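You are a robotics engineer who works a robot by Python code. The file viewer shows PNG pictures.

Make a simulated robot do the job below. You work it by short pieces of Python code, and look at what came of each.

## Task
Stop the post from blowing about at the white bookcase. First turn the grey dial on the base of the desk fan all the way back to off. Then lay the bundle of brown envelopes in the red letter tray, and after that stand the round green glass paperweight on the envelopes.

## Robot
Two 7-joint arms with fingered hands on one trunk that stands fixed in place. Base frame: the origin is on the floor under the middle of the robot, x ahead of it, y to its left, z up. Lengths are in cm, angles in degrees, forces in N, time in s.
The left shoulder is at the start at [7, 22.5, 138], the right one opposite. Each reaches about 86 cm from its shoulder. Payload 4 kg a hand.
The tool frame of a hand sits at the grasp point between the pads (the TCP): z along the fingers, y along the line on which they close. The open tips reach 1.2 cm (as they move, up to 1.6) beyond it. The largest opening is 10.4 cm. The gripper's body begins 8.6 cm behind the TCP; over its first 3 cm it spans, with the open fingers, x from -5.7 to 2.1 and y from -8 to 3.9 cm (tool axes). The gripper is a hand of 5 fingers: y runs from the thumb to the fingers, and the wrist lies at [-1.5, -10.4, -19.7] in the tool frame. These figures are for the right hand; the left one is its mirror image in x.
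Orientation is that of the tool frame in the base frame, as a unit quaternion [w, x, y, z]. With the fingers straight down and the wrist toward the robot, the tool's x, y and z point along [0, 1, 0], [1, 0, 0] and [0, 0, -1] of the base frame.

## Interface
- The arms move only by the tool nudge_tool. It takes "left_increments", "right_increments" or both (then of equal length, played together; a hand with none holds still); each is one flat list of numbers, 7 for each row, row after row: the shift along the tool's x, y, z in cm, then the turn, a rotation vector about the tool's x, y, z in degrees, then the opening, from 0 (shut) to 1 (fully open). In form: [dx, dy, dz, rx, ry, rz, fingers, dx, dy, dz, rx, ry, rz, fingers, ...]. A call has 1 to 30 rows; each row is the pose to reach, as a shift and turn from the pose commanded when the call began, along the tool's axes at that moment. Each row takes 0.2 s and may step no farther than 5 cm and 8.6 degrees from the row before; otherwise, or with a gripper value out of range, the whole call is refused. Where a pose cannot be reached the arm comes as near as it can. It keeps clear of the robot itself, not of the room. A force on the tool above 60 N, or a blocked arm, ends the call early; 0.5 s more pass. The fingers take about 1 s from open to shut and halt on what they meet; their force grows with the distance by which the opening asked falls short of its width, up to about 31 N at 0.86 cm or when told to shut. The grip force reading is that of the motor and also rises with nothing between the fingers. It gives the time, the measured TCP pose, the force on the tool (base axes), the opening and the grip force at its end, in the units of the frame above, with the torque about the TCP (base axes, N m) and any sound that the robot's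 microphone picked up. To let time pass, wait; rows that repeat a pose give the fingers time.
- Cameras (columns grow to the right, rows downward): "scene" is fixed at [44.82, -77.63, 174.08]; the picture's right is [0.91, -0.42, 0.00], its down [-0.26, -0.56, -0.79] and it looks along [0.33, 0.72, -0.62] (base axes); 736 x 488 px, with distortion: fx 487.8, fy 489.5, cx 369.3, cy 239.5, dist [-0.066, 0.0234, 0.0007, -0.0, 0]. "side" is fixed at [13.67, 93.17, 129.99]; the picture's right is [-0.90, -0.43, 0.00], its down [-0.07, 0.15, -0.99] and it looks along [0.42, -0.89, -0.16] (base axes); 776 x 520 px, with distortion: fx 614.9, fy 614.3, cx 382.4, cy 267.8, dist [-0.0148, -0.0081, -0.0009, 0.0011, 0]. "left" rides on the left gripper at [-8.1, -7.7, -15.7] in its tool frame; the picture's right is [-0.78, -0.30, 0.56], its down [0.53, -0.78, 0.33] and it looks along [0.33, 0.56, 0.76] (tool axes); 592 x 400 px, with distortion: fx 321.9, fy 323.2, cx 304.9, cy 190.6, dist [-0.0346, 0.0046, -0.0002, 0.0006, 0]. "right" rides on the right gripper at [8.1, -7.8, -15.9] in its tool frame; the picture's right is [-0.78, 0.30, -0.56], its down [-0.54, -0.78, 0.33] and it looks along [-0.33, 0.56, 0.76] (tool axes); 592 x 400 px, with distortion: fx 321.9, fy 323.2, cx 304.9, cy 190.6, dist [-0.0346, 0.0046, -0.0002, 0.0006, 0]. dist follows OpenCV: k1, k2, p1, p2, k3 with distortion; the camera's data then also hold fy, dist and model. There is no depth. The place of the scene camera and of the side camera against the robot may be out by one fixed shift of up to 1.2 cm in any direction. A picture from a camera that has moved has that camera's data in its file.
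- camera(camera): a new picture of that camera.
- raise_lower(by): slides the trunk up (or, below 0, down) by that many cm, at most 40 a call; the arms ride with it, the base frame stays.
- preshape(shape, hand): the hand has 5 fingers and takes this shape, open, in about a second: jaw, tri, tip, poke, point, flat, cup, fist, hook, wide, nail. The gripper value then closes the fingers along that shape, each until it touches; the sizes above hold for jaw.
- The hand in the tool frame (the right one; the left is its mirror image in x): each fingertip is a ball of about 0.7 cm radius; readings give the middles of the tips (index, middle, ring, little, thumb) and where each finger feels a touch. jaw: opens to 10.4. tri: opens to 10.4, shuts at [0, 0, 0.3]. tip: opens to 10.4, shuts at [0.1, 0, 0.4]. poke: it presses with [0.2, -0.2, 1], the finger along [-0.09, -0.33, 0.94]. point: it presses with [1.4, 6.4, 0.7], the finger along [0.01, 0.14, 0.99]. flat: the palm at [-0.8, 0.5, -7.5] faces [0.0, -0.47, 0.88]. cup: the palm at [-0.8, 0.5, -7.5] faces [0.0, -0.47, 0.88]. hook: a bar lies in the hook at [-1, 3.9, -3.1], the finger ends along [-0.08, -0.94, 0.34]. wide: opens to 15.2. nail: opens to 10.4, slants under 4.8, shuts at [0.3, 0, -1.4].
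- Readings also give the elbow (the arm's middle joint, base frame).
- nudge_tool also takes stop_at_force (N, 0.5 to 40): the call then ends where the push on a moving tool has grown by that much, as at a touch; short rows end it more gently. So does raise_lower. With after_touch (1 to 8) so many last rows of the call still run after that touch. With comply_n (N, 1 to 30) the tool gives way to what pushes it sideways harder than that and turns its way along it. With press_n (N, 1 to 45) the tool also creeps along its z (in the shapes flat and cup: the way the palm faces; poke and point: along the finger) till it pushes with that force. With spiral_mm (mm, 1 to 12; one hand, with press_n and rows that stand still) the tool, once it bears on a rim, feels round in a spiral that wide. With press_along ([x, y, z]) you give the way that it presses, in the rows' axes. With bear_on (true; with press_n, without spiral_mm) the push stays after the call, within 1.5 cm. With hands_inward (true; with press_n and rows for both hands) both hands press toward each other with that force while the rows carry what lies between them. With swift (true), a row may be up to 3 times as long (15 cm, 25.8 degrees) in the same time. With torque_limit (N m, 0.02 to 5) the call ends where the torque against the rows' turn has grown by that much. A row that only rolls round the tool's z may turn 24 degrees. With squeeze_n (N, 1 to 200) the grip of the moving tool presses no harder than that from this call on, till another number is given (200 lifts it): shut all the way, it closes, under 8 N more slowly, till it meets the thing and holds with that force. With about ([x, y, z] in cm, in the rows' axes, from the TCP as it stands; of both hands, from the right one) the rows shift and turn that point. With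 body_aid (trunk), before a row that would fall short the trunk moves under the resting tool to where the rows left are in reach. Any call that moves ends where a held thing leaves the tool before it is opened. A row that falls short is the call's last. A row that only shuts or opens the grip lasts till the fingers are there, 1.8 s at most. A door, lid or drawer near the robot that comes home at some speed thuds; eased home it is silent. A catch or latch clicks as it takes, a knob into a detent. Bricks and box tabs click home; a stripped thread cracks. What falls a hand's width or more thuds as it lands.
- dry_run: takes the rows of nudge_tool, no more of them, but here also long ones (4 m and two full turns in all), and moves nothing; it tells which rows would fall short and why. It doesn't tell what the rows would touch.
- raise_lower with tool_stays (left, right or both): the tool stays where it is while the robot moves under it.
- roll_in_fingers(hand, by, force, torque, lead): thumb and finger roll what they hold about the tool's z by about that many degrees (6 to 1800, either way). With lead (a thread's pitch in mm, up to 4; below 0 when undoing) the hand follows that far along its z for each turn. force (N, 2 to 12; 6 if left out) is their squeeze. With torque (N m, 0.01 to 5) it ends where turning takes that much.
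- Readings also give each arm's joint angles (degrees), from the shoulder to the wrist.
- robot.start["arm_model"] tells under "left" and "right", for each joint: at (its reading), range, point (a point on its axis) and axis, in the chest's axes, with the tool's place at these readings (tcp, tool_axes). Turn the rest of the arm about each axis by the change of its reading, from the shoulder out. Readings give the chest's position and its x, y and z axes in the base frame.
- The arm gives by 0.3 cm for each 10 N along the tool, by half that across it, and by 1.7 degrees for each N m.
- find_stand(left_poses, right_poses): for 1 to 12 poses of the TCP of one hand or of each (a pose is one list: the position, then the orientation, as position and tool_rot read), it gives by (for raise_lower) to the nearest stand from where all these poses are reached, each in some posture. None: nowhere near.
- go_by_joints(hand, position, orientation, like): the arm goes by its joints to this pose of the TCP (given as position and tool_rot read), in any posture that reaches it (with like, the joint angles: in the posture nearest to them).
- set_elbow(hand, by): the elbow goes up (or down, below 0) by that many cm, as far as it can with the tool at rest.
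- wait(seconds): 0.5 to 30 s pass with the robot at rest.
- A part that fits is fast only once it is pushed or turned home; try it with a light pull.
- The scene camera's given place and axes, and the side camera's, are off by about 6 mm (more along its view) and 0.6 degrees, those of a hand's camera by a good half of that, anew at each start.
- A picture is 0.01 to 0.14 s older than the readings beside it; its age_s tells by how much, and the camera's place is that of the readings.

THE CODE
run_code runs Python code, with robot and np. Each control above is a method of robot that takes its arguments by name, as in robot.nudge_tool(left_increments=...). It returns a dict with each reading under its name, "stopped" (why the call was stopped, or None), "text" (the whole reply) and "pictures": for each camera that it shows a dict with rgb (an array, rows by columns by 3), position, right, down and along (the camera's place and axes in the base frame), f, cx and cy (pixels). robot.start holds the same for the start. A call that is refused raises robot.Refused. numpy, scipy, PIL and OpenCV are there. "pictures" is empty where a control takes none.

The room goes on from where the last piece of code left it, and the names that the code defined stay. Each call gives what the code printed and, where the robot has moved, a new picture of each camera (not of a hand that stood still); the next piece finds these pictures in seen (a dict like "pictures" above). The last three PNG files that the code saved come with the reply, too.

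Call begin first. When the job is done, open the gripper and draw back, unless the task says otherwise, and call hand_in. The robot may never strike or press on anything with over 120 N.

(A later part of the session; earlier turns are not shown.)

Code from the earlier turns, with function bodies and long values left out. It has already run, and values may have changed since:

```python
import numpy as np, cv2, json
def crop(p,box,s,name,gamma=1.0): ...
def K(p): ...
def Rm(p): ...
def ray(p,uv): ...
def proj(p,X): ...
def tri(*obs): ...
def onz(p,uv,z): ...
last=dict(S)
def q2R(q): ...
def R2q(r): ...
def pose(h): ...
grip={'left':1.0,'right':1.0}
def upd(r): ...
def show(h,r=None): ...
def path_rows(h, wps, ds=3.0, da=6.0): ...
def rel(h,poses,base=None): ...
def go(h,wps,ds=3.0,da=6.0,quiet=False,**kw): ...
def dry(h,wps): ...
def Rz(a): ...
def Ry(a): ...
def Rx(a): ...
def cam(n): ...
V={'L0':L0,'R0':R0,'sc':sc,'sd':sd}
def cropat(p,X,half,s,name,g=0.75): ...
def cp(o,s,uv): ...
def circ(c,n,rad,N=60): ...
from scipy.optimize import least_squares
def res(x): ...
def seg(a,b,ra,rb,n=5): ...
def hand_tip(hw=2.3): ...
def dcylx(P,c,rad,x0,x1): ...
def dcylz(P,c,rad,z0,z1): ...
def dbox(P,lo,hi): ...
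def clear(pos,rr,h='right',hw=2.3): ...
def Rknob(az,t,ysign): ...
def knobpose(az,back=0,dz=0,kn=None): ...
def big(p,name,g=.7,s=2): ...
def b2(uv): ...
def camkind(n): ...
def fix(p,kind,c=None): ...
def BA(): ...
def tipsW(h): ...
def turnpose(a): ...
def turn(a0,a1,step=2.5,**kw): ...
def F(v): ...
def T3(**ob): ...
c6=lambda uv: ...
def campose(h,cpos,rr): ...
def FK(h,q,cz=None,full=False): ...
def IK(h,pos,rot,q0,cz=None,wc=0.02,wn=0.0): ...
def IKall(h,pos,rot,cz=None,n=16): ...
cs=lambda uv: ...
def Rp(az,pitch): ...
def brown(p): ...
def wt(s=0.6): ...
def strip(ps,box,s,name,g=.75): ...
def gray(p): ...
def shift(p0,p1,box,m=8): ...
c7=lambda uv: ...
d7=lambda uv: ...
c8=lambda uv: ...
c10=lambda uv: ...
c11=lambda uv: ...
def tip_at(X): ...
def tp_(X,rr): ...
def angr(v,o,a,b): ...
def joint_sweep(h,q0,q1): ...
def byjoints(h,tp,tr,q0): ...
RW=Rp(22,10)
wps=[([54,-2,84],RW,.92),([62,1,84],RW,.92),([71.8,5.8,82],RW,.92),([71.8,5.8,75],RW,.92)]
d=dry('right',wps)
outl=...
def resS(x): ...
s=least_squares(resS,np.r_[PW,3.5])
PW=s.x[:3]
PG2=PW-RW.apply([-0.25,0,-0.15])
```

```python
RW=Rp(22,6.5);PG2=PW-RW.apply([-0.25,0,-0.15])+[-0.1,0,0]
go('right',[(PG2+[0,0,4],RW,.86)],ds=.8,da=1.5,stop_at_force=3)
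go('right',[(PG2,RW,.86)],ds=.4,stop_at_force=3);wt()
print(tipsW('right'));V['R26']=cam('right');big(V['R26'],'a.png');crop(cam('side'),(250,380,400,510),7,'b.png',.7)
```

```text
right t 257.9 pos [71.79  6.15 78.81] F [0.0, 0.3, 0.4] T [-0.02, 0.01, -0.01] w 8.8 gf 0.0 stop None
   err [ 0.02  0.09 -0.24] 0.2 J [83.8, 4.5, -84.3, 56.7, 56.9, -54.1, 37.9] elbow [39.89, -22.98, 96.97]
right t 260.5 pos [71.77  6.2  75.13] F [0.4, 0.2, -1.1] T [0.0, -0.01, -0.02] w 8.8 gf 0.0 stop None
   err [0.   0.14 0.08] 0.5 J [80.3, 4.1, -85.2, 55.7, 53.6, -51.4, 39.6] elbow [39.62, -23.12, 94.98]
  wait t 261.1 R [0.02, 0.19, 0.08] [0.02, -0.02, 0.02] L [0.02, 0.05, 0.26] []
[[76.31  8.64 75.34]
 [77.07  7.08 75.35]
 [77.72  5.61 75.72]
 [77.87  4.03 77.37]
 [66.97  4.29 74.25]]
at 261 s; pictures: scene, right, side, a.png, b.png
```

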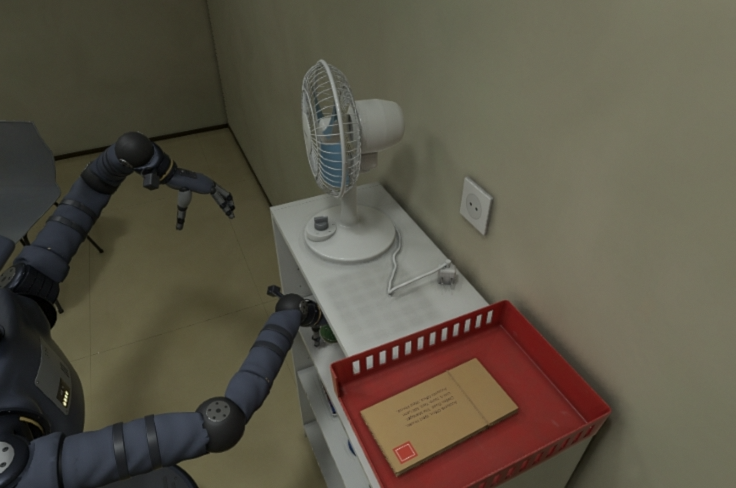

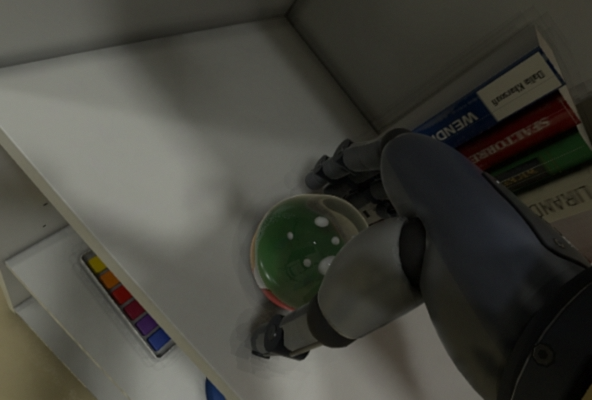

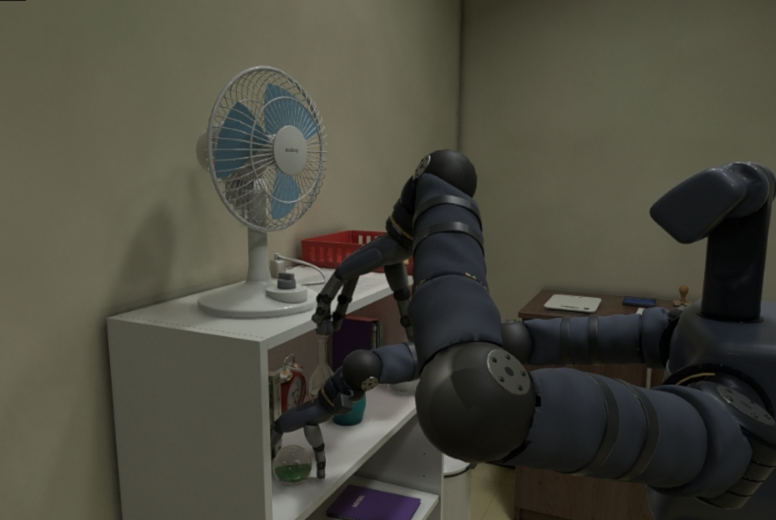

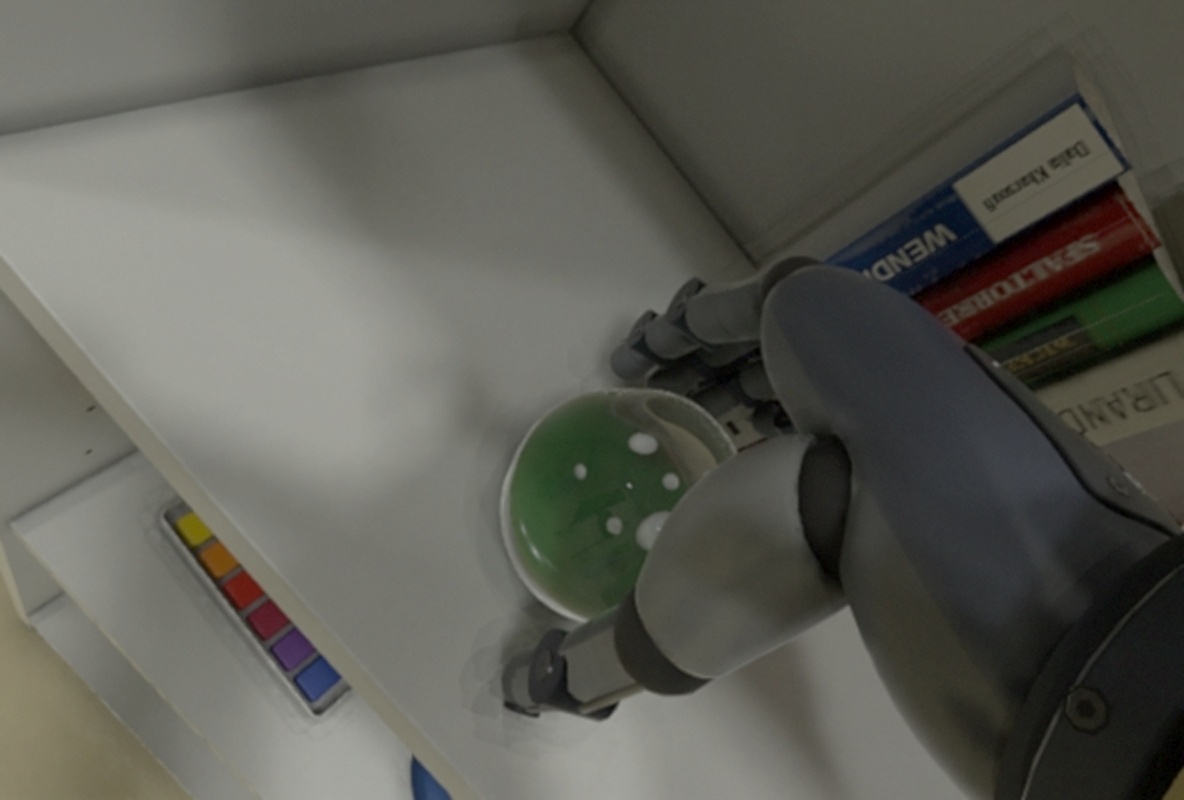

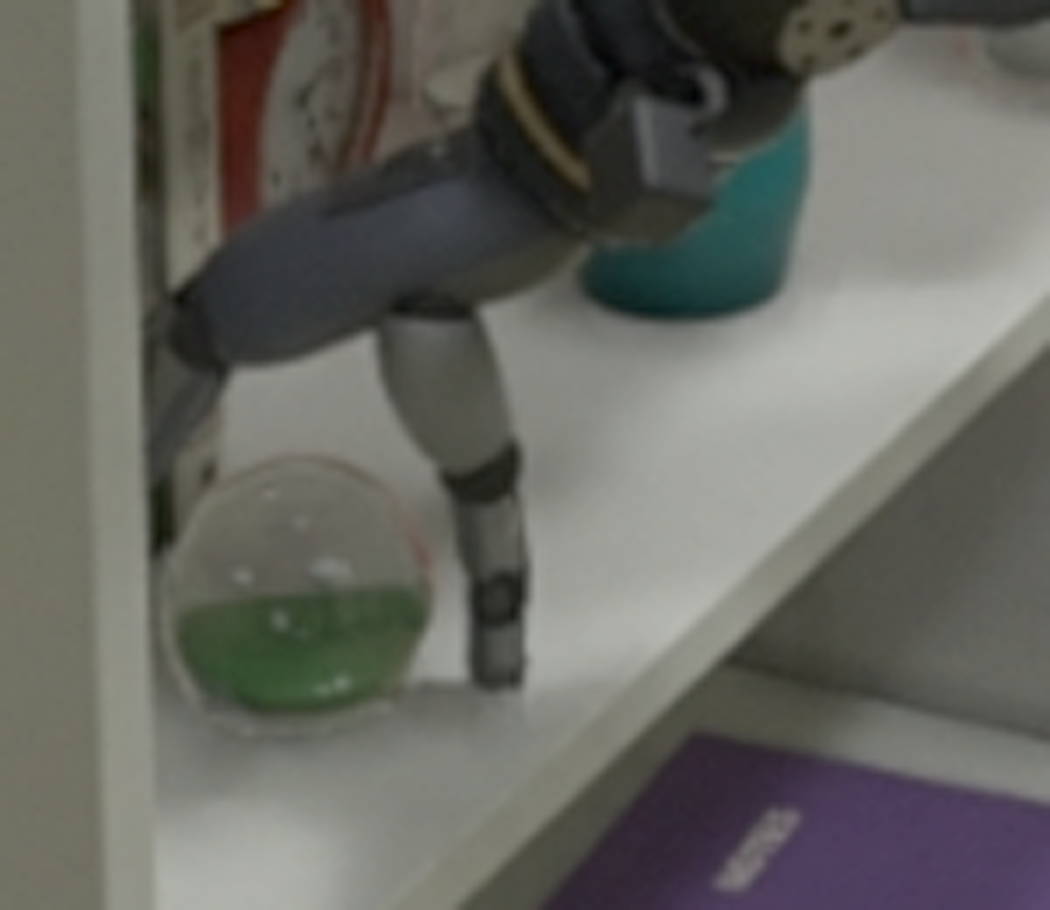

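```python
go('right',[(PG2+[0.05,0,-0.2],RW,.86)],ds=.2,stop_at_force=3,quiet=True)
r=upd(robot.nudge_tool(right_increments=sum([[0,0,0,0,0,0,g] for g in (.81,.77,.73,.69,.65,.6,.55,.5,.5,.5)],[]),squeeze_n=25));grip['right']=.5;show('right',r);wt()
pgrasp,rgrasp=pose('right');print(tipsW('right'))
go('right',[(pgrasp+[0,0,1.5],rgrasp,.5)],ds=.3);wt(1.5)
print(tipsW('right'));V['R27']=cam('right');big(V['R27'],'a.png');crop(cam('side'),(250,380,400,510),7,'b.png',.7)
```

```text
right t 265.6 pos [71.72  6.01 74.73] F [0.8, 0.2, 0.3] T [0.0, -0.03, -0.01] w 5.63 gf 16.8 stop None
    right_touch: [[0.54, 3.26, 0.03], [-1.06, 3.39, 0.17], [-2.45, 2.89, -0.16], -, [0.03, -3.14, 0.16]]
  wait t 266.2 R [-0.18, -0.28, -0.23] [0.0, 0.03, 0.02] L [-0.14, 0.33, 0.12] []
[[74.82  7.91 74.74]
 [75.75  6.41 74.74]
 [75.89  4.7  75.14]
 [76.31  3.26 76.35]
 [68.46  4.68 73.98]]
right t 267.6 pos [71.73  5.85 76.3 ] F [0.8, -0.1, -3.8] T [0.04, 0.01, 0.0] w 5.63 gf 15.3 stop None
    right_touch: [[0.51, 3.25, 0.03], [-1.14, 3.32, 0.21], [-2.38, 2.89, -0.16], -, [-0.06, -3.16, 0.09]]
   err [-0.01 -0.15  0.07] 0.0 J [81.2, 4.8, -84.2, 56.8, 54.5, -52.6, 38.4] elbow [39.53, -23.25, 95.46]
  wait t 269.1 R [0.01, 0.0, -4.05] [0.03, 0.01, 0.04] L [-0.12, 0.12, -0.08] []
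[[74.81  7.78 76.28]
 [75.74  6.28 76.28]
 [75.8   4.69 76.64]
 [76.3   3.13 77.89]
 [68.45  4.55 75.52]]
at 269 s; pictures: scene, right, side, a.png, b.png
```

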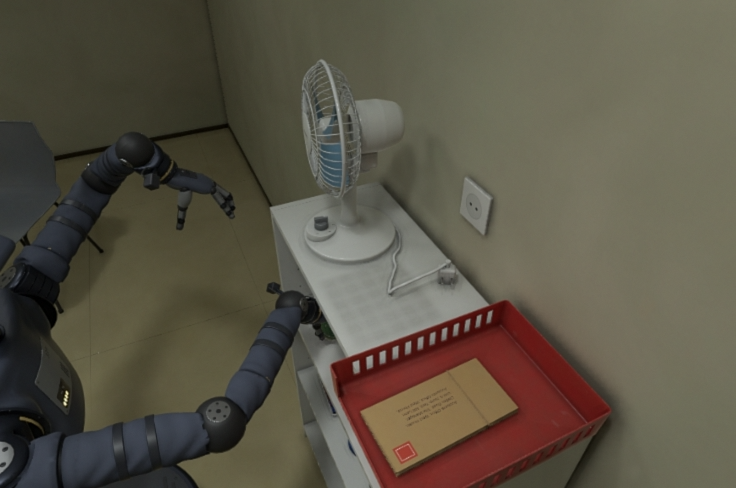

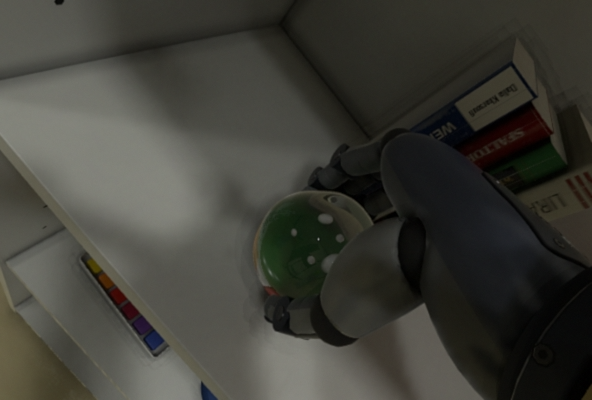

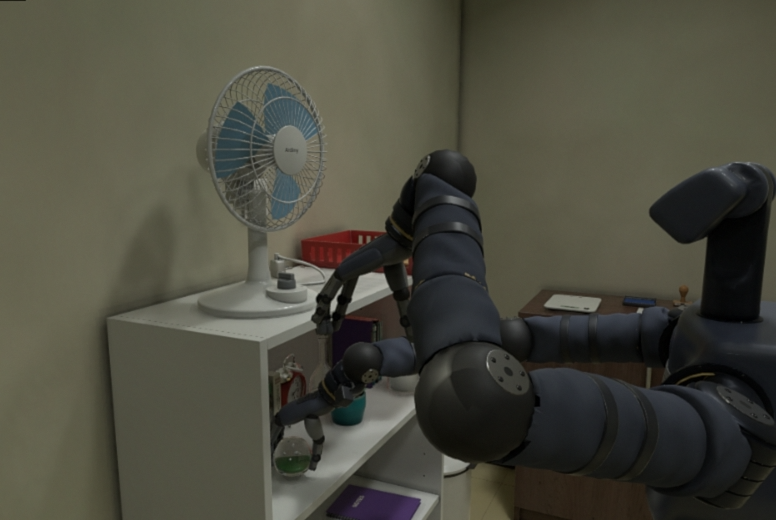

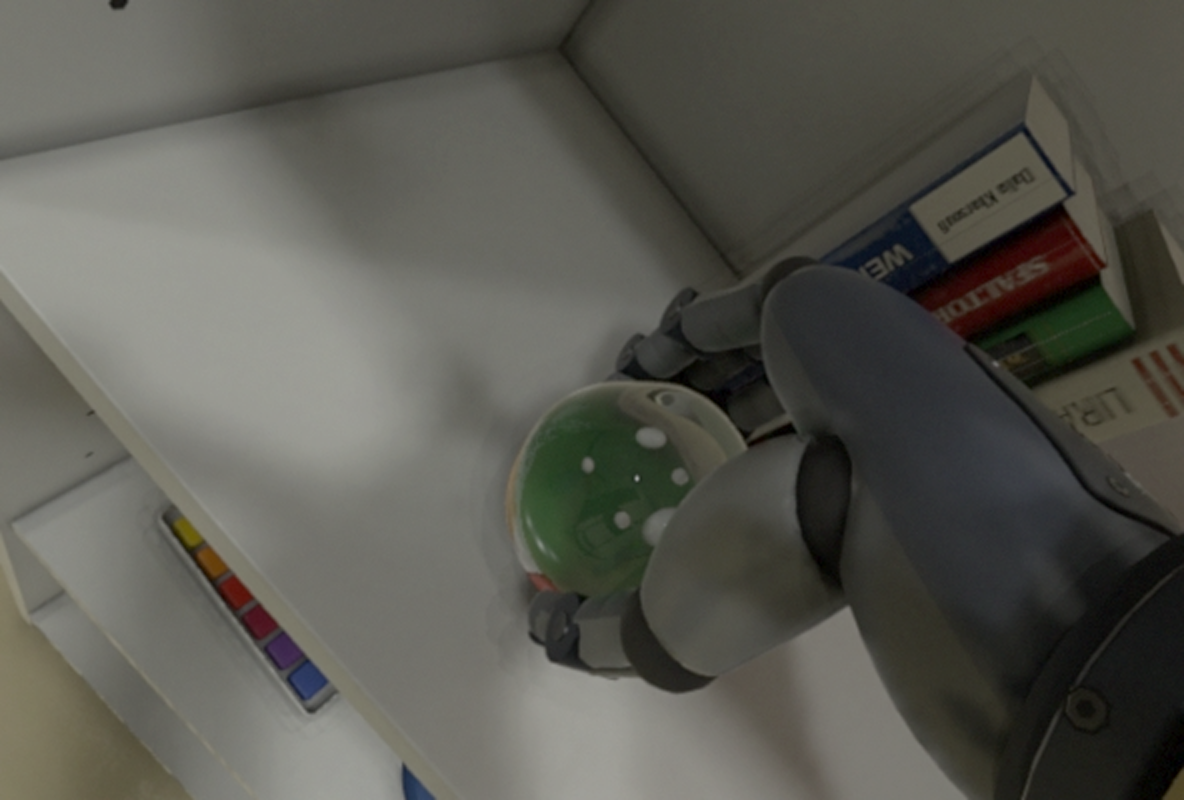

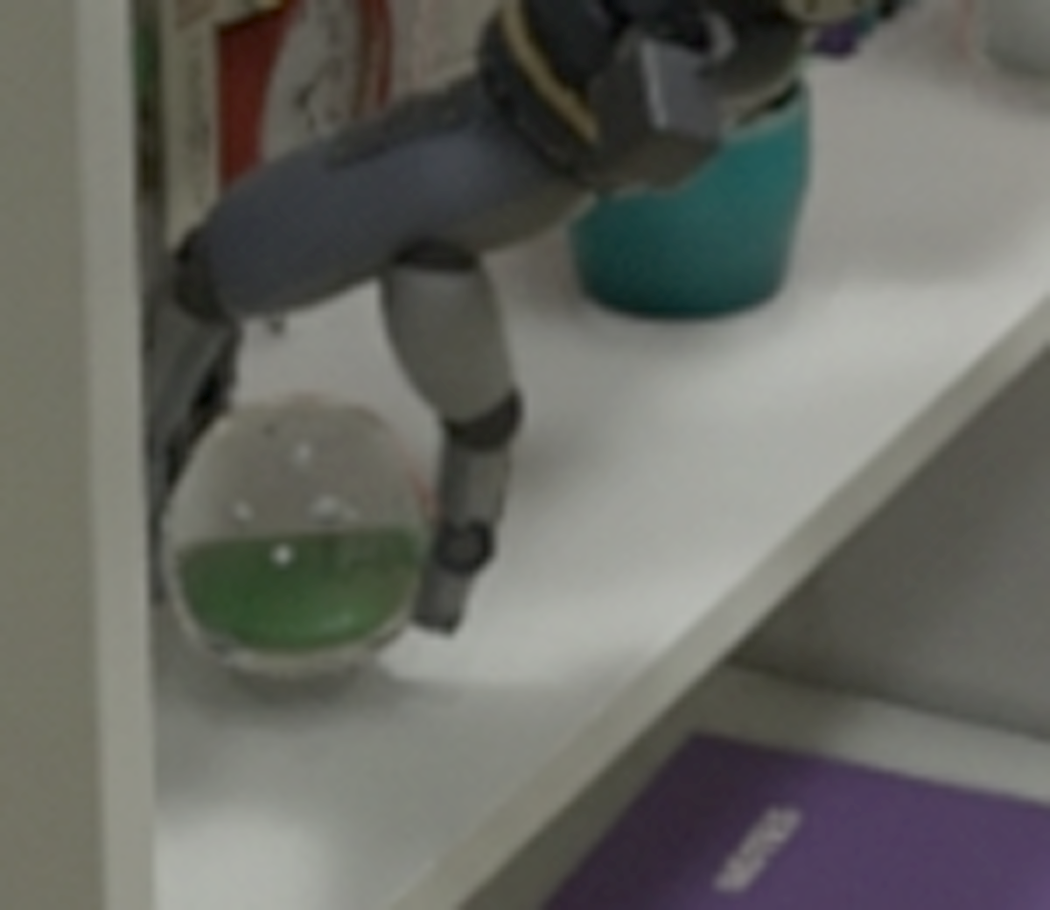

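```python
r=upd(robot.nudge_tool(right_increments=[0,0,0,0,0,0,.45]*3,squeeze_n=24));grip['right']=.45;show('right',r)
wps=[(pgrasp+[-2,-0.5,3.5],rgrasp,.45),([52,-5,80],rgrasp,.45),([51,-8,90],rgrasp,.45)]
d=dry('right',wps)
if 'every row' in d['text']:
    r=go('right',wps,ds=1.3);w=wt()
    if not r['stopped'] and w['right_mean force'][2]<-3:
        r=upd(robot.raise_lower(by=26));show('right',r);wt();print(last['chest position'])
V['R28']=cam('right');crop(V['R28'],(200,130,440,370),4,'a.png',.65)
```

```text
right t 269.9 pos [71.73  5.86 76.27] F [0.6, -0.6, -4.3] T [0.03, 0.01, 0.0] w 5.31 gf 24.2 stop None
    right_touch: [[0.43, 3.41, 0.01], [-1.11, 3.39, 0.19], [-2.48, 2.93, -0.19], -, [0.02, -3.18, 0.12]]
every row is in reach
right fingertips at the last pose, as now bent (base frame): [[54.2, -6.1, 90.2], [55.0, -7.5, 90.2], [55.2, -9.3, 90.5], [55.6, -10.6, 91.7], [47.9, -9.2, 89.5]]
right t 275.9 pos [51.04 -8.04 90.25] F [0.6, -0.2, -4.0] T [0.05, -0.04, -0.04] w 5.31 gf 22.4 stop None
    right_touch: [[0.48, 3.32, -0.06], [-1.04, 3.43, 0.19], [-2.5, 2.91, -0.19], -, [-0.07, -3.09, -0.01]]
   err [ 0.04 -0.04  0.25] 0.5 J [94.5, 42.9, -77.8, 120.7, 64.8, -77.4, 57.7] elbow [32.72, -43.35, 102.57]
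  wait t 276.5 R [0.04, 0.01, -4.46] [0.01, -0.01, 0.0] L [0.03, -0.08, -0.19] []
right t 280.3 pos [ 51.11  -7.85 116.04] F [0.0, -0.3, -4.4] T [0.03, 0.04, -0.02] w 5.25 gf 21.5 stop None
    right_touch: [[0.5, 3.24, -0.09], [-1.03, 3.46, 0.2], [-2.4, 2.91, -0.16], -, [0.01, -3.0, 0.02]]
  wait t 280.9 R [-0.07, -0.14, -4.26] [0.02, 0.03, -0.02] L [0.0, -0.42, 0.17] []
[0.05, 0.1, 125.78]
at 281 s; pictures: scene, right, left, side, a.png
```

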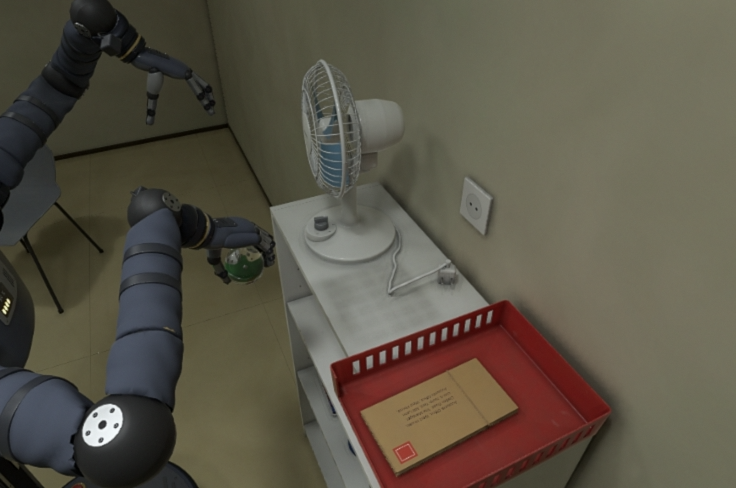

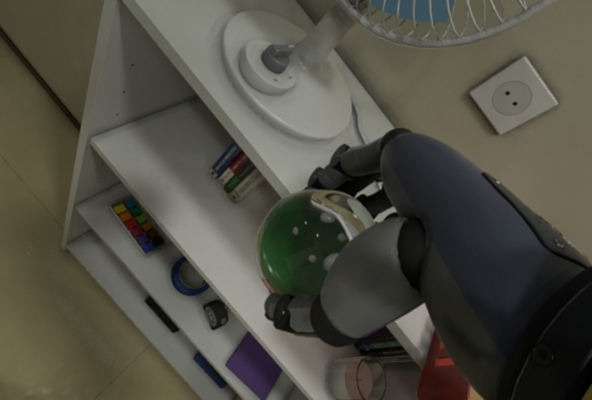

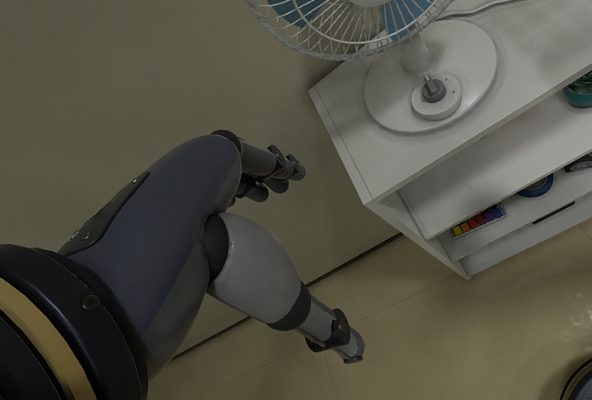

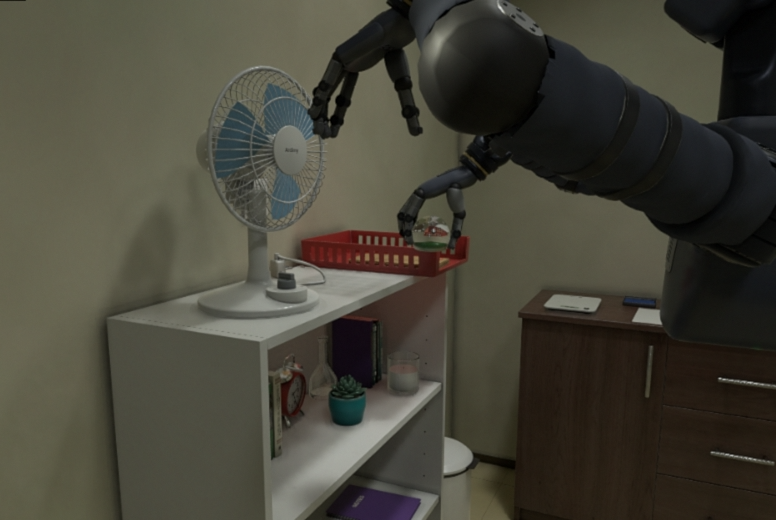

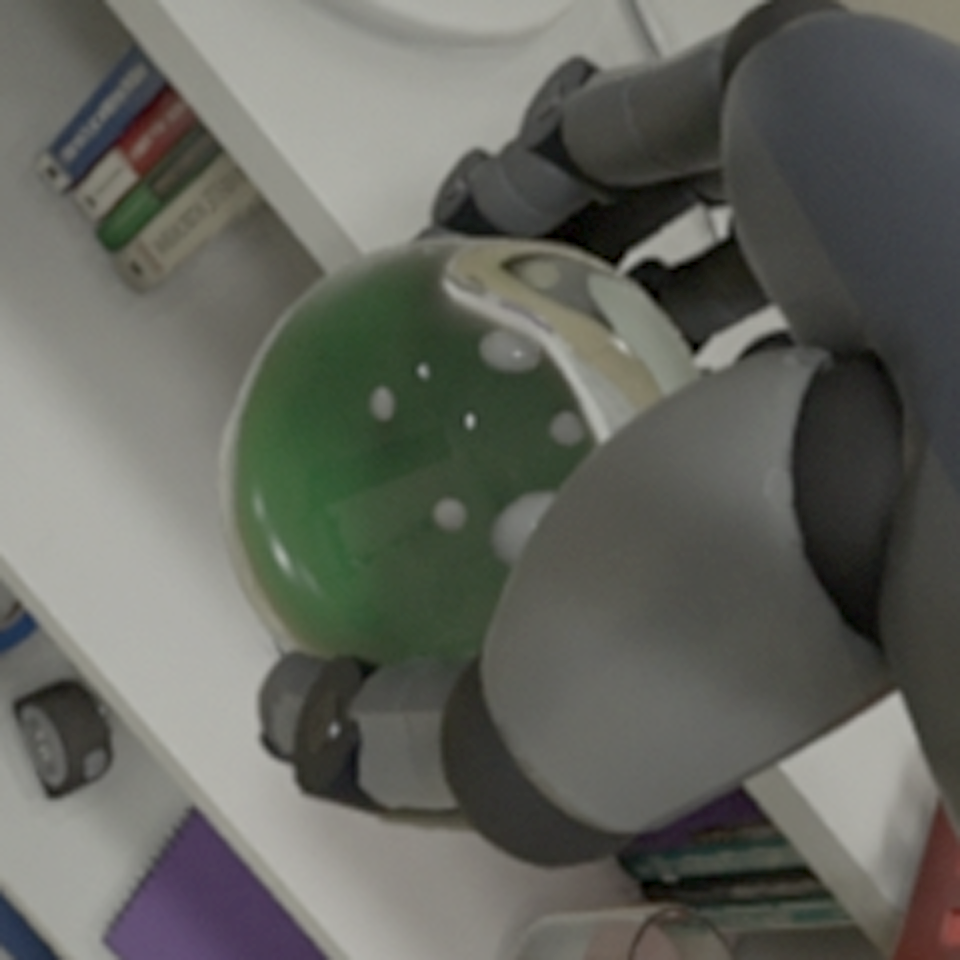

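```python
RL=Rz(-22)*rgrasp; PL=np.array([72.3,-42.4,0])-RL.apply([-0.55,0,-0.7])*[1,1,0]
wps=[([60,-22,118],Rz(-10)*rgrasp,.45),(PL+[0,0,118],RL,.45),(PL+[0,0,110.5],RL,.45),(PL+[0,0,107.5],RL,.45)]
d=dry('right',wps)
if 'every row' in d['text']:
    r=go('right',wps[:3],ds=1.3);w=wt()
    if not r['stopped']:
        r=go('right',wps[3:],ds=.15,stop_at_force=3.5);w=wt(1)
V['R29']=cam('right');big(V['R29'],'a.png');crop(cam('side'),(300,190,480,290),6,'b.png',.7)
```

```text
every row is in reach
right fingertips at the last pose, as now bent (base frame): [[76.2, -41.1, 107.5], [76.4, -42.8, 107.5], [75.9, -44.4, 107.9], [75.7, -45.9, 109.0], [69.1, -41.7, 106.8]]
right t 290.4 pos [ 72.42 -42.02 110.43] F [-0.2, 0.0, -3.8] T [0.01, -0.01, 0.01] w 5.27 gf 21.4 stop None
    right_touch: [[0.47, 3.28, 0.0], [-1.08, 3.28, 0.21], [-2.43, 2.86, -0.18], -, [0.03, -3.03, 0.07]]
   err [ 0.04 -0.17 -0.07] 0.3 J [84.2, 50.8, -73.7, 62.1, 72.8, -56.2, 12.0] elbow [29.6, -46.98, 124.58]
  wait t 291.0 R [-0.19, 0.03, -4.11] [0.01, -0.04, -0.03] L [0.55, 0.06, -0.1] []
right t 294.9 pos [ 72.43 -41.81 108.51] F [0.8, -0.4, -2.8] T [-0.01, 0.05, 0.02] w 5.42 gf 20.0 stop stopped in row 17 (right hand): the force on the tool changed by as much as was asked; the commanded pose now lies on the row's line, as far along as the tool got
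    right_touch: [[0.47, 3.28, -0.09], [-1.11, 3.25, 0.21], [-2.41, 2.84, -0.24], -, [0.03, -2.97, 0.01]]
    stopped in row 17 (right hand): the force on the tool changed by as much as was asked; the commanded pose now lies on the row's line, as far along as the tool got
   err [0.05 0.04 1.01] 0.5 J [82.0, 50.9, -73.7, 62.7, 71.9, -54.2, 12.8] elbow [29.27, -47.01, 123.71]
  wait t 295.9 R [-0.17, -0.15, -3.25] [-0.02, 0.06, -0.04] L [0.03, -0.2, -0.13] []
at 296 s; pictures: scene, right, side, a.png, b.png
```

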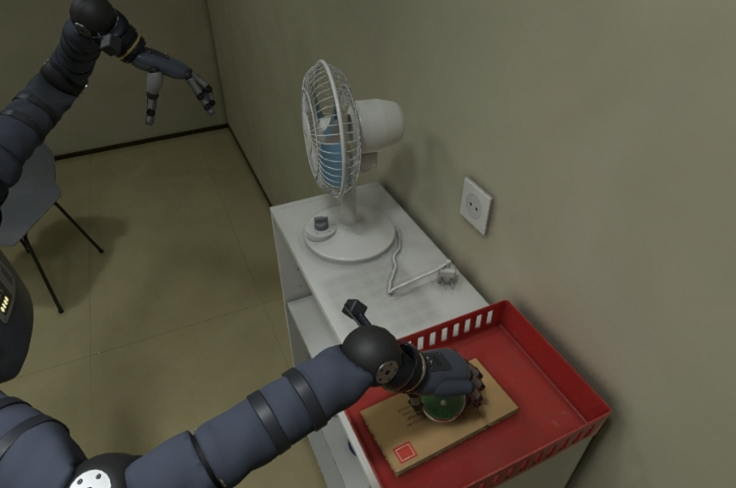

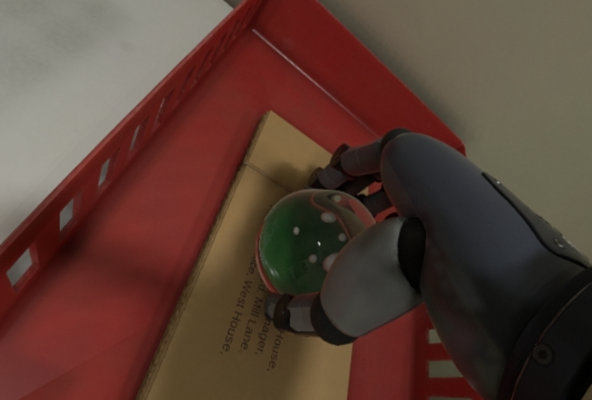

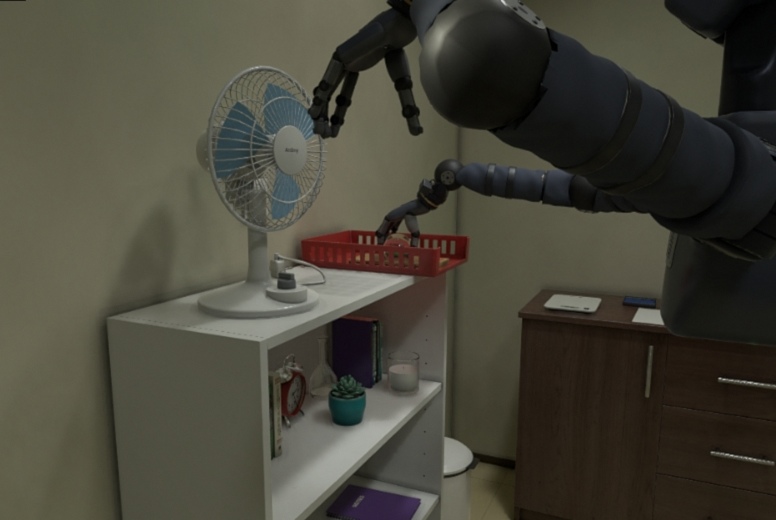

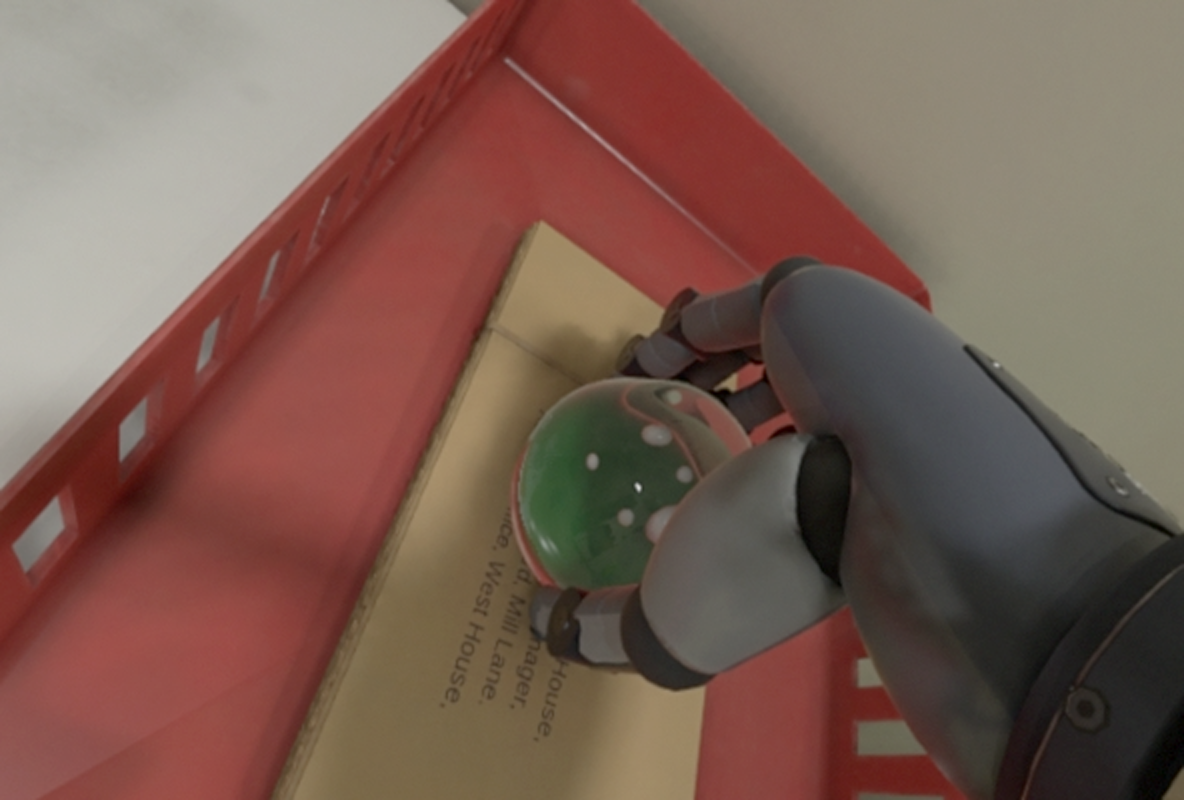

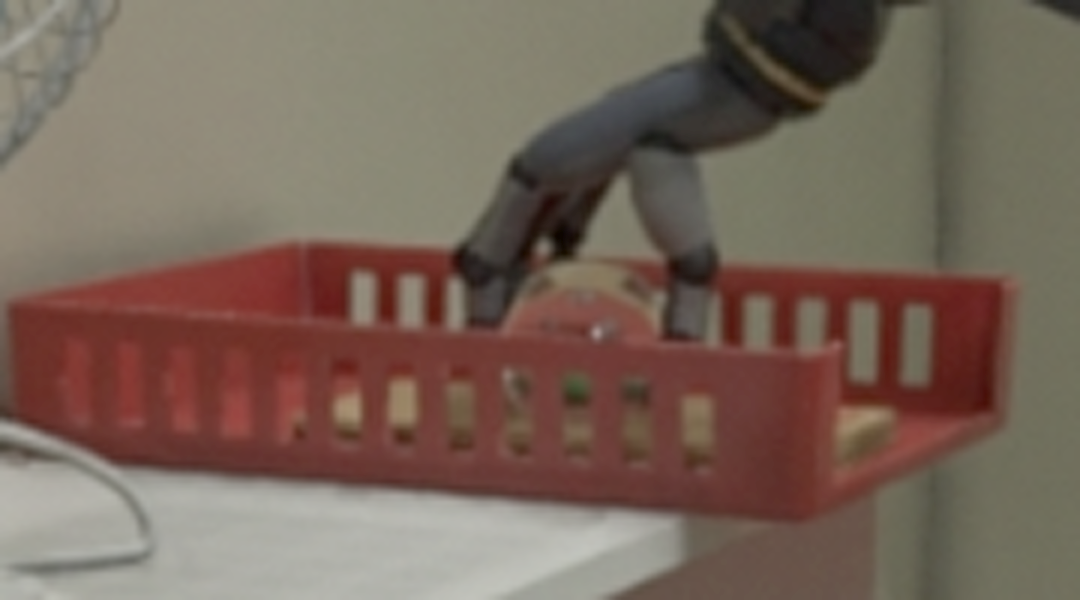

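```python
for i in range(4):
    r=upd(robot.nudge_tool(right_increments=[0,0,0.06,0,0,0,.45, 0,0,.12,0,0,0,.45]));w=wt(.6)
    if w['right_mean force'][2]>-1: break
r=upd(robot.nudge_tool(right_increments=sum([[0,0,0,0,0,0,g] for g in (.52,.56,.6,.64,.68,.73,.78,.84,.9,.9)],[])));grip['right']=.9;show('right',r)
p,rr=pose('right')
go('right',[(p+[0,0,8],rr,.9)],ds=.8,stop_at_force=3)
V['R30']=cam('right')
go('right',[([62,-28,122],Rp(0,5),.9)],ds=2);wt(2)
V['R31']=cam('right');V['sc13']=cam('scene')
big(V['R30'],'a.png');crop(V['sc13'],(300,260,620,488),3,'b.png',.75)
```

```text
wait t 297.2 R [0.23, -0.19, -0.58] [0.01, 0.08, 0.0] L [-0.49, 0.05, -0.34] []
right t 301.5 pos [ 72.31 -41.72 108.27] F [-0.2, 0.2, 1.9] T [0.02, 0.16, -0.02] w 9.46 gf 0.1 stop None
    right_touch: [-, -, -, -, [0.0, -5.57, 0.88]]
right t 305.6 pos [ 72.39 -41.83 116.17] F [0.3, 0.7, -0.2] T [0.01, 0.01, 0.01] w 9.37 gf 0.0 stop None
   err [ 0.08 -0.11 -0.1 ] 0.1 J [89.0, 49.3, -70.6, 60.3, 72.6, -63.1, 10.1] elbow [30.14, -46.52, 126.66]
right t 308.2 pos [ 62.06 -27.97 122.09] F [0.0, 0.1, -0.4] T [0.0, 0.01, 0.01] w 9.37 gf 0.1 stop None
   err [0.06 0.03 0.09] 0.4 J [93.9, 53.9, -70.2, 96.7, 66.8, -80.5, 41.2] elbow [27.67, -48.19, 128.98]
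  wait t 310.2 R [-0.16, -0.17, 0.2] [0.03, 0.02, 0.01] L [-0.02, 0.08, -0.01] []
at 310 s; pictures: scene, right, side, a.png, b.png
```

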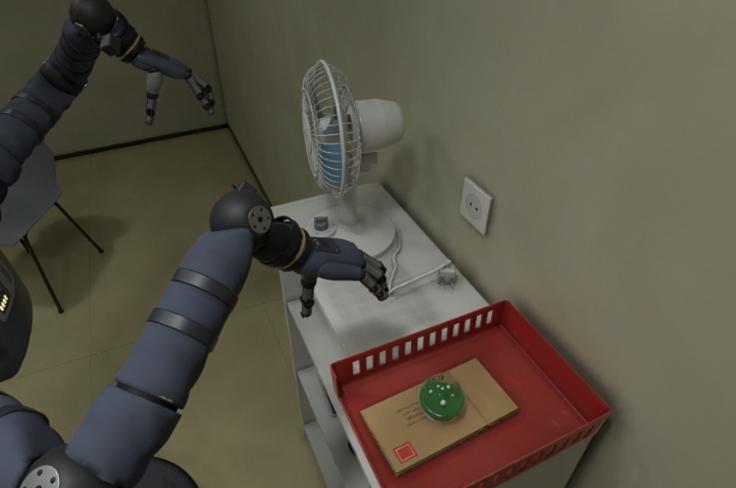

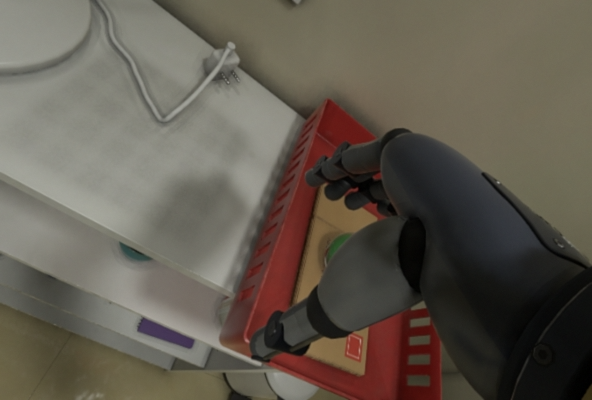

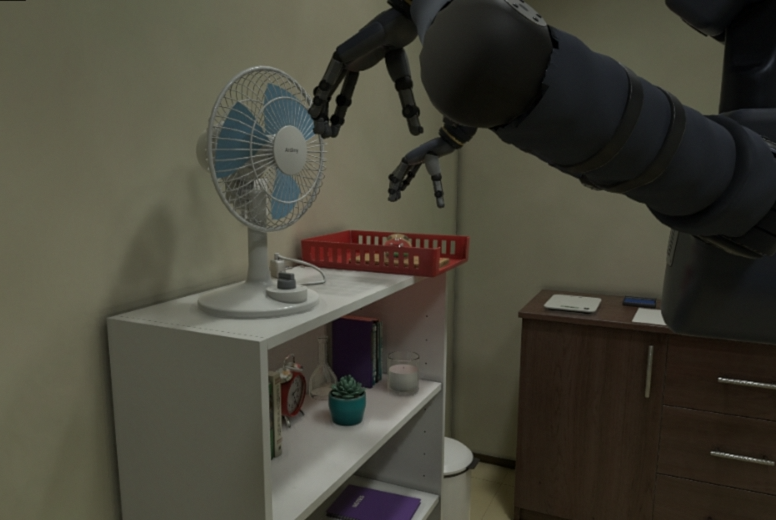

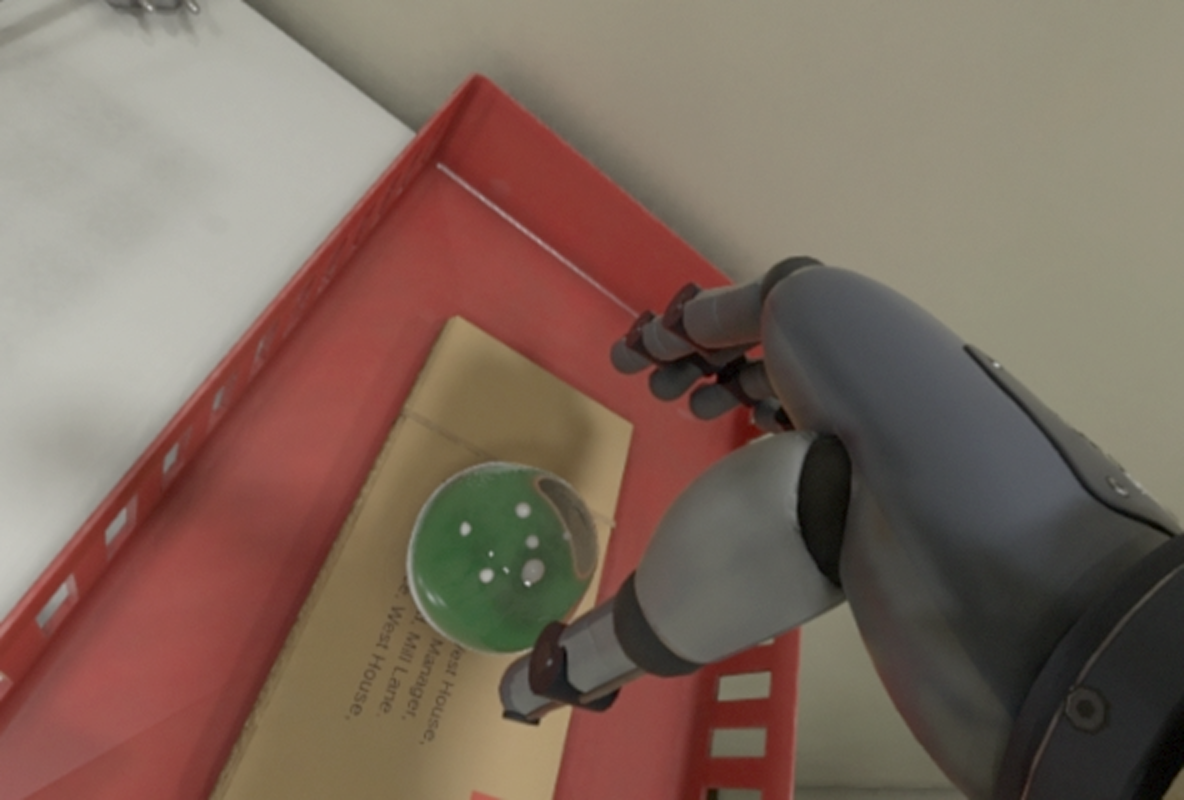

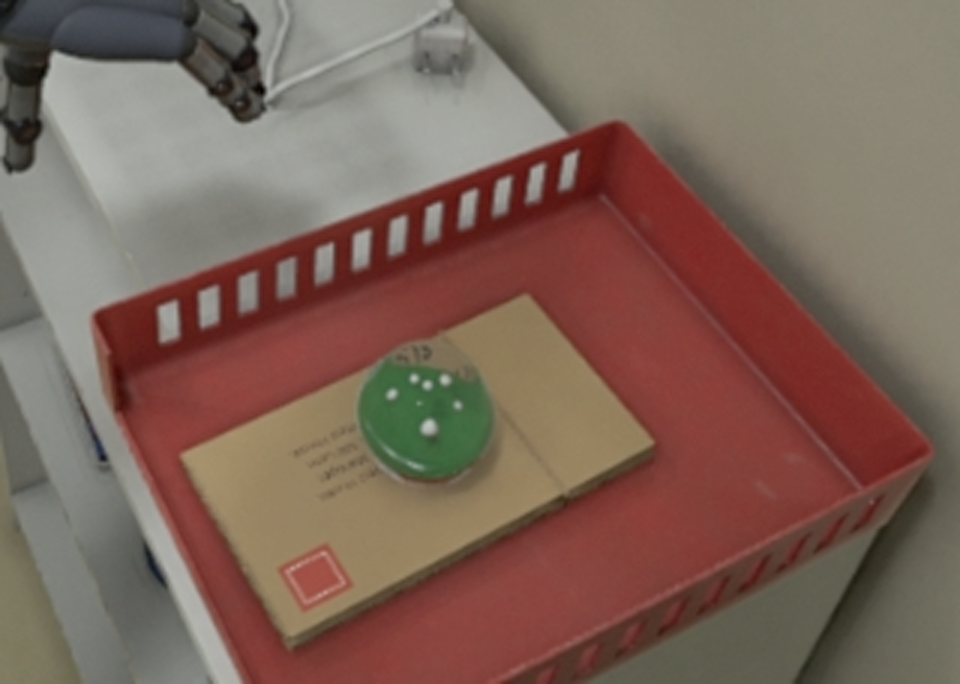

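```python
wps=[([76,-25,118],Rp(0,25),.9)]
d=dry('right',wps)
if 'every row' in d['text']:
    go('right',wps);V['R32']=cam('right')
wps=[([80,-24,117],Rp(20,45),.9)]
d=dry('right',wps)
if 'every row' in d['text']:
    go('right',wps);V['R33']=cam('right')
PLG=[89.6,-16.3,107];SOC=[94.87,-15.73,121.96]
cropat(F('R32'),PLG,50,9,'a.png',.8);cropat(F('R33'),PLG,50,9,'b.png',.8);cropat(F('sc13'),PLG,30,15,'c.png',.8)
```

```text
every row is in reach
right fingertips at the last pose, as now bent (base frame): [[80.9, -24.4, 119.8], [81.0, -26.1, 119.8], [80.9, -27.7, 120.1], [79.9, -29.3, 121.6], [71.1, -25.0, 115.3]]
right t 311.6 pos [ 75.98 -24.92 117.85] F [-0.9, -0.3, 0.3] T [0.0, -0.03, 0.01] w 9.37 gf 0.1 stop None
   err [-0.02  0.08 -0.15] 0.5 J [86.9, 42.1, -75.7, 80.0, 44.1, -53.8, 47.0] elbow [33.02, -42.98, 125.59]
every row is in reach
right fingertips at the last pose, as now bent (base frame): [[83.5, -22.2, 120.5], [84.2, -23.7, 120.6], [84.5, -25.3, 120.8], [83.7, -27.3, 121.9], [76.5, -25.3, 113.0]]
right t 313.1 pos [ 80.02 -24.08 117.08] F [-0.1, -0.7, 0.2] T [0.01, -0.02, 0.02] w 9.37 gf 0.1 stop None
   err [ 0.02 -0.08  0.08] 0.2 J [81.5, 44.9, -79.8, 71.0, 54.1, -11.5, 29.2] elbow [31.89, -44.56, 123.13]
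a.png origin 122 121 scale 9
b.png origin 133 200 scale 9
c.png origin 417 243 scale 15
at 313 s; pictures: scene, right, side, a.png, b.png, c.png
```

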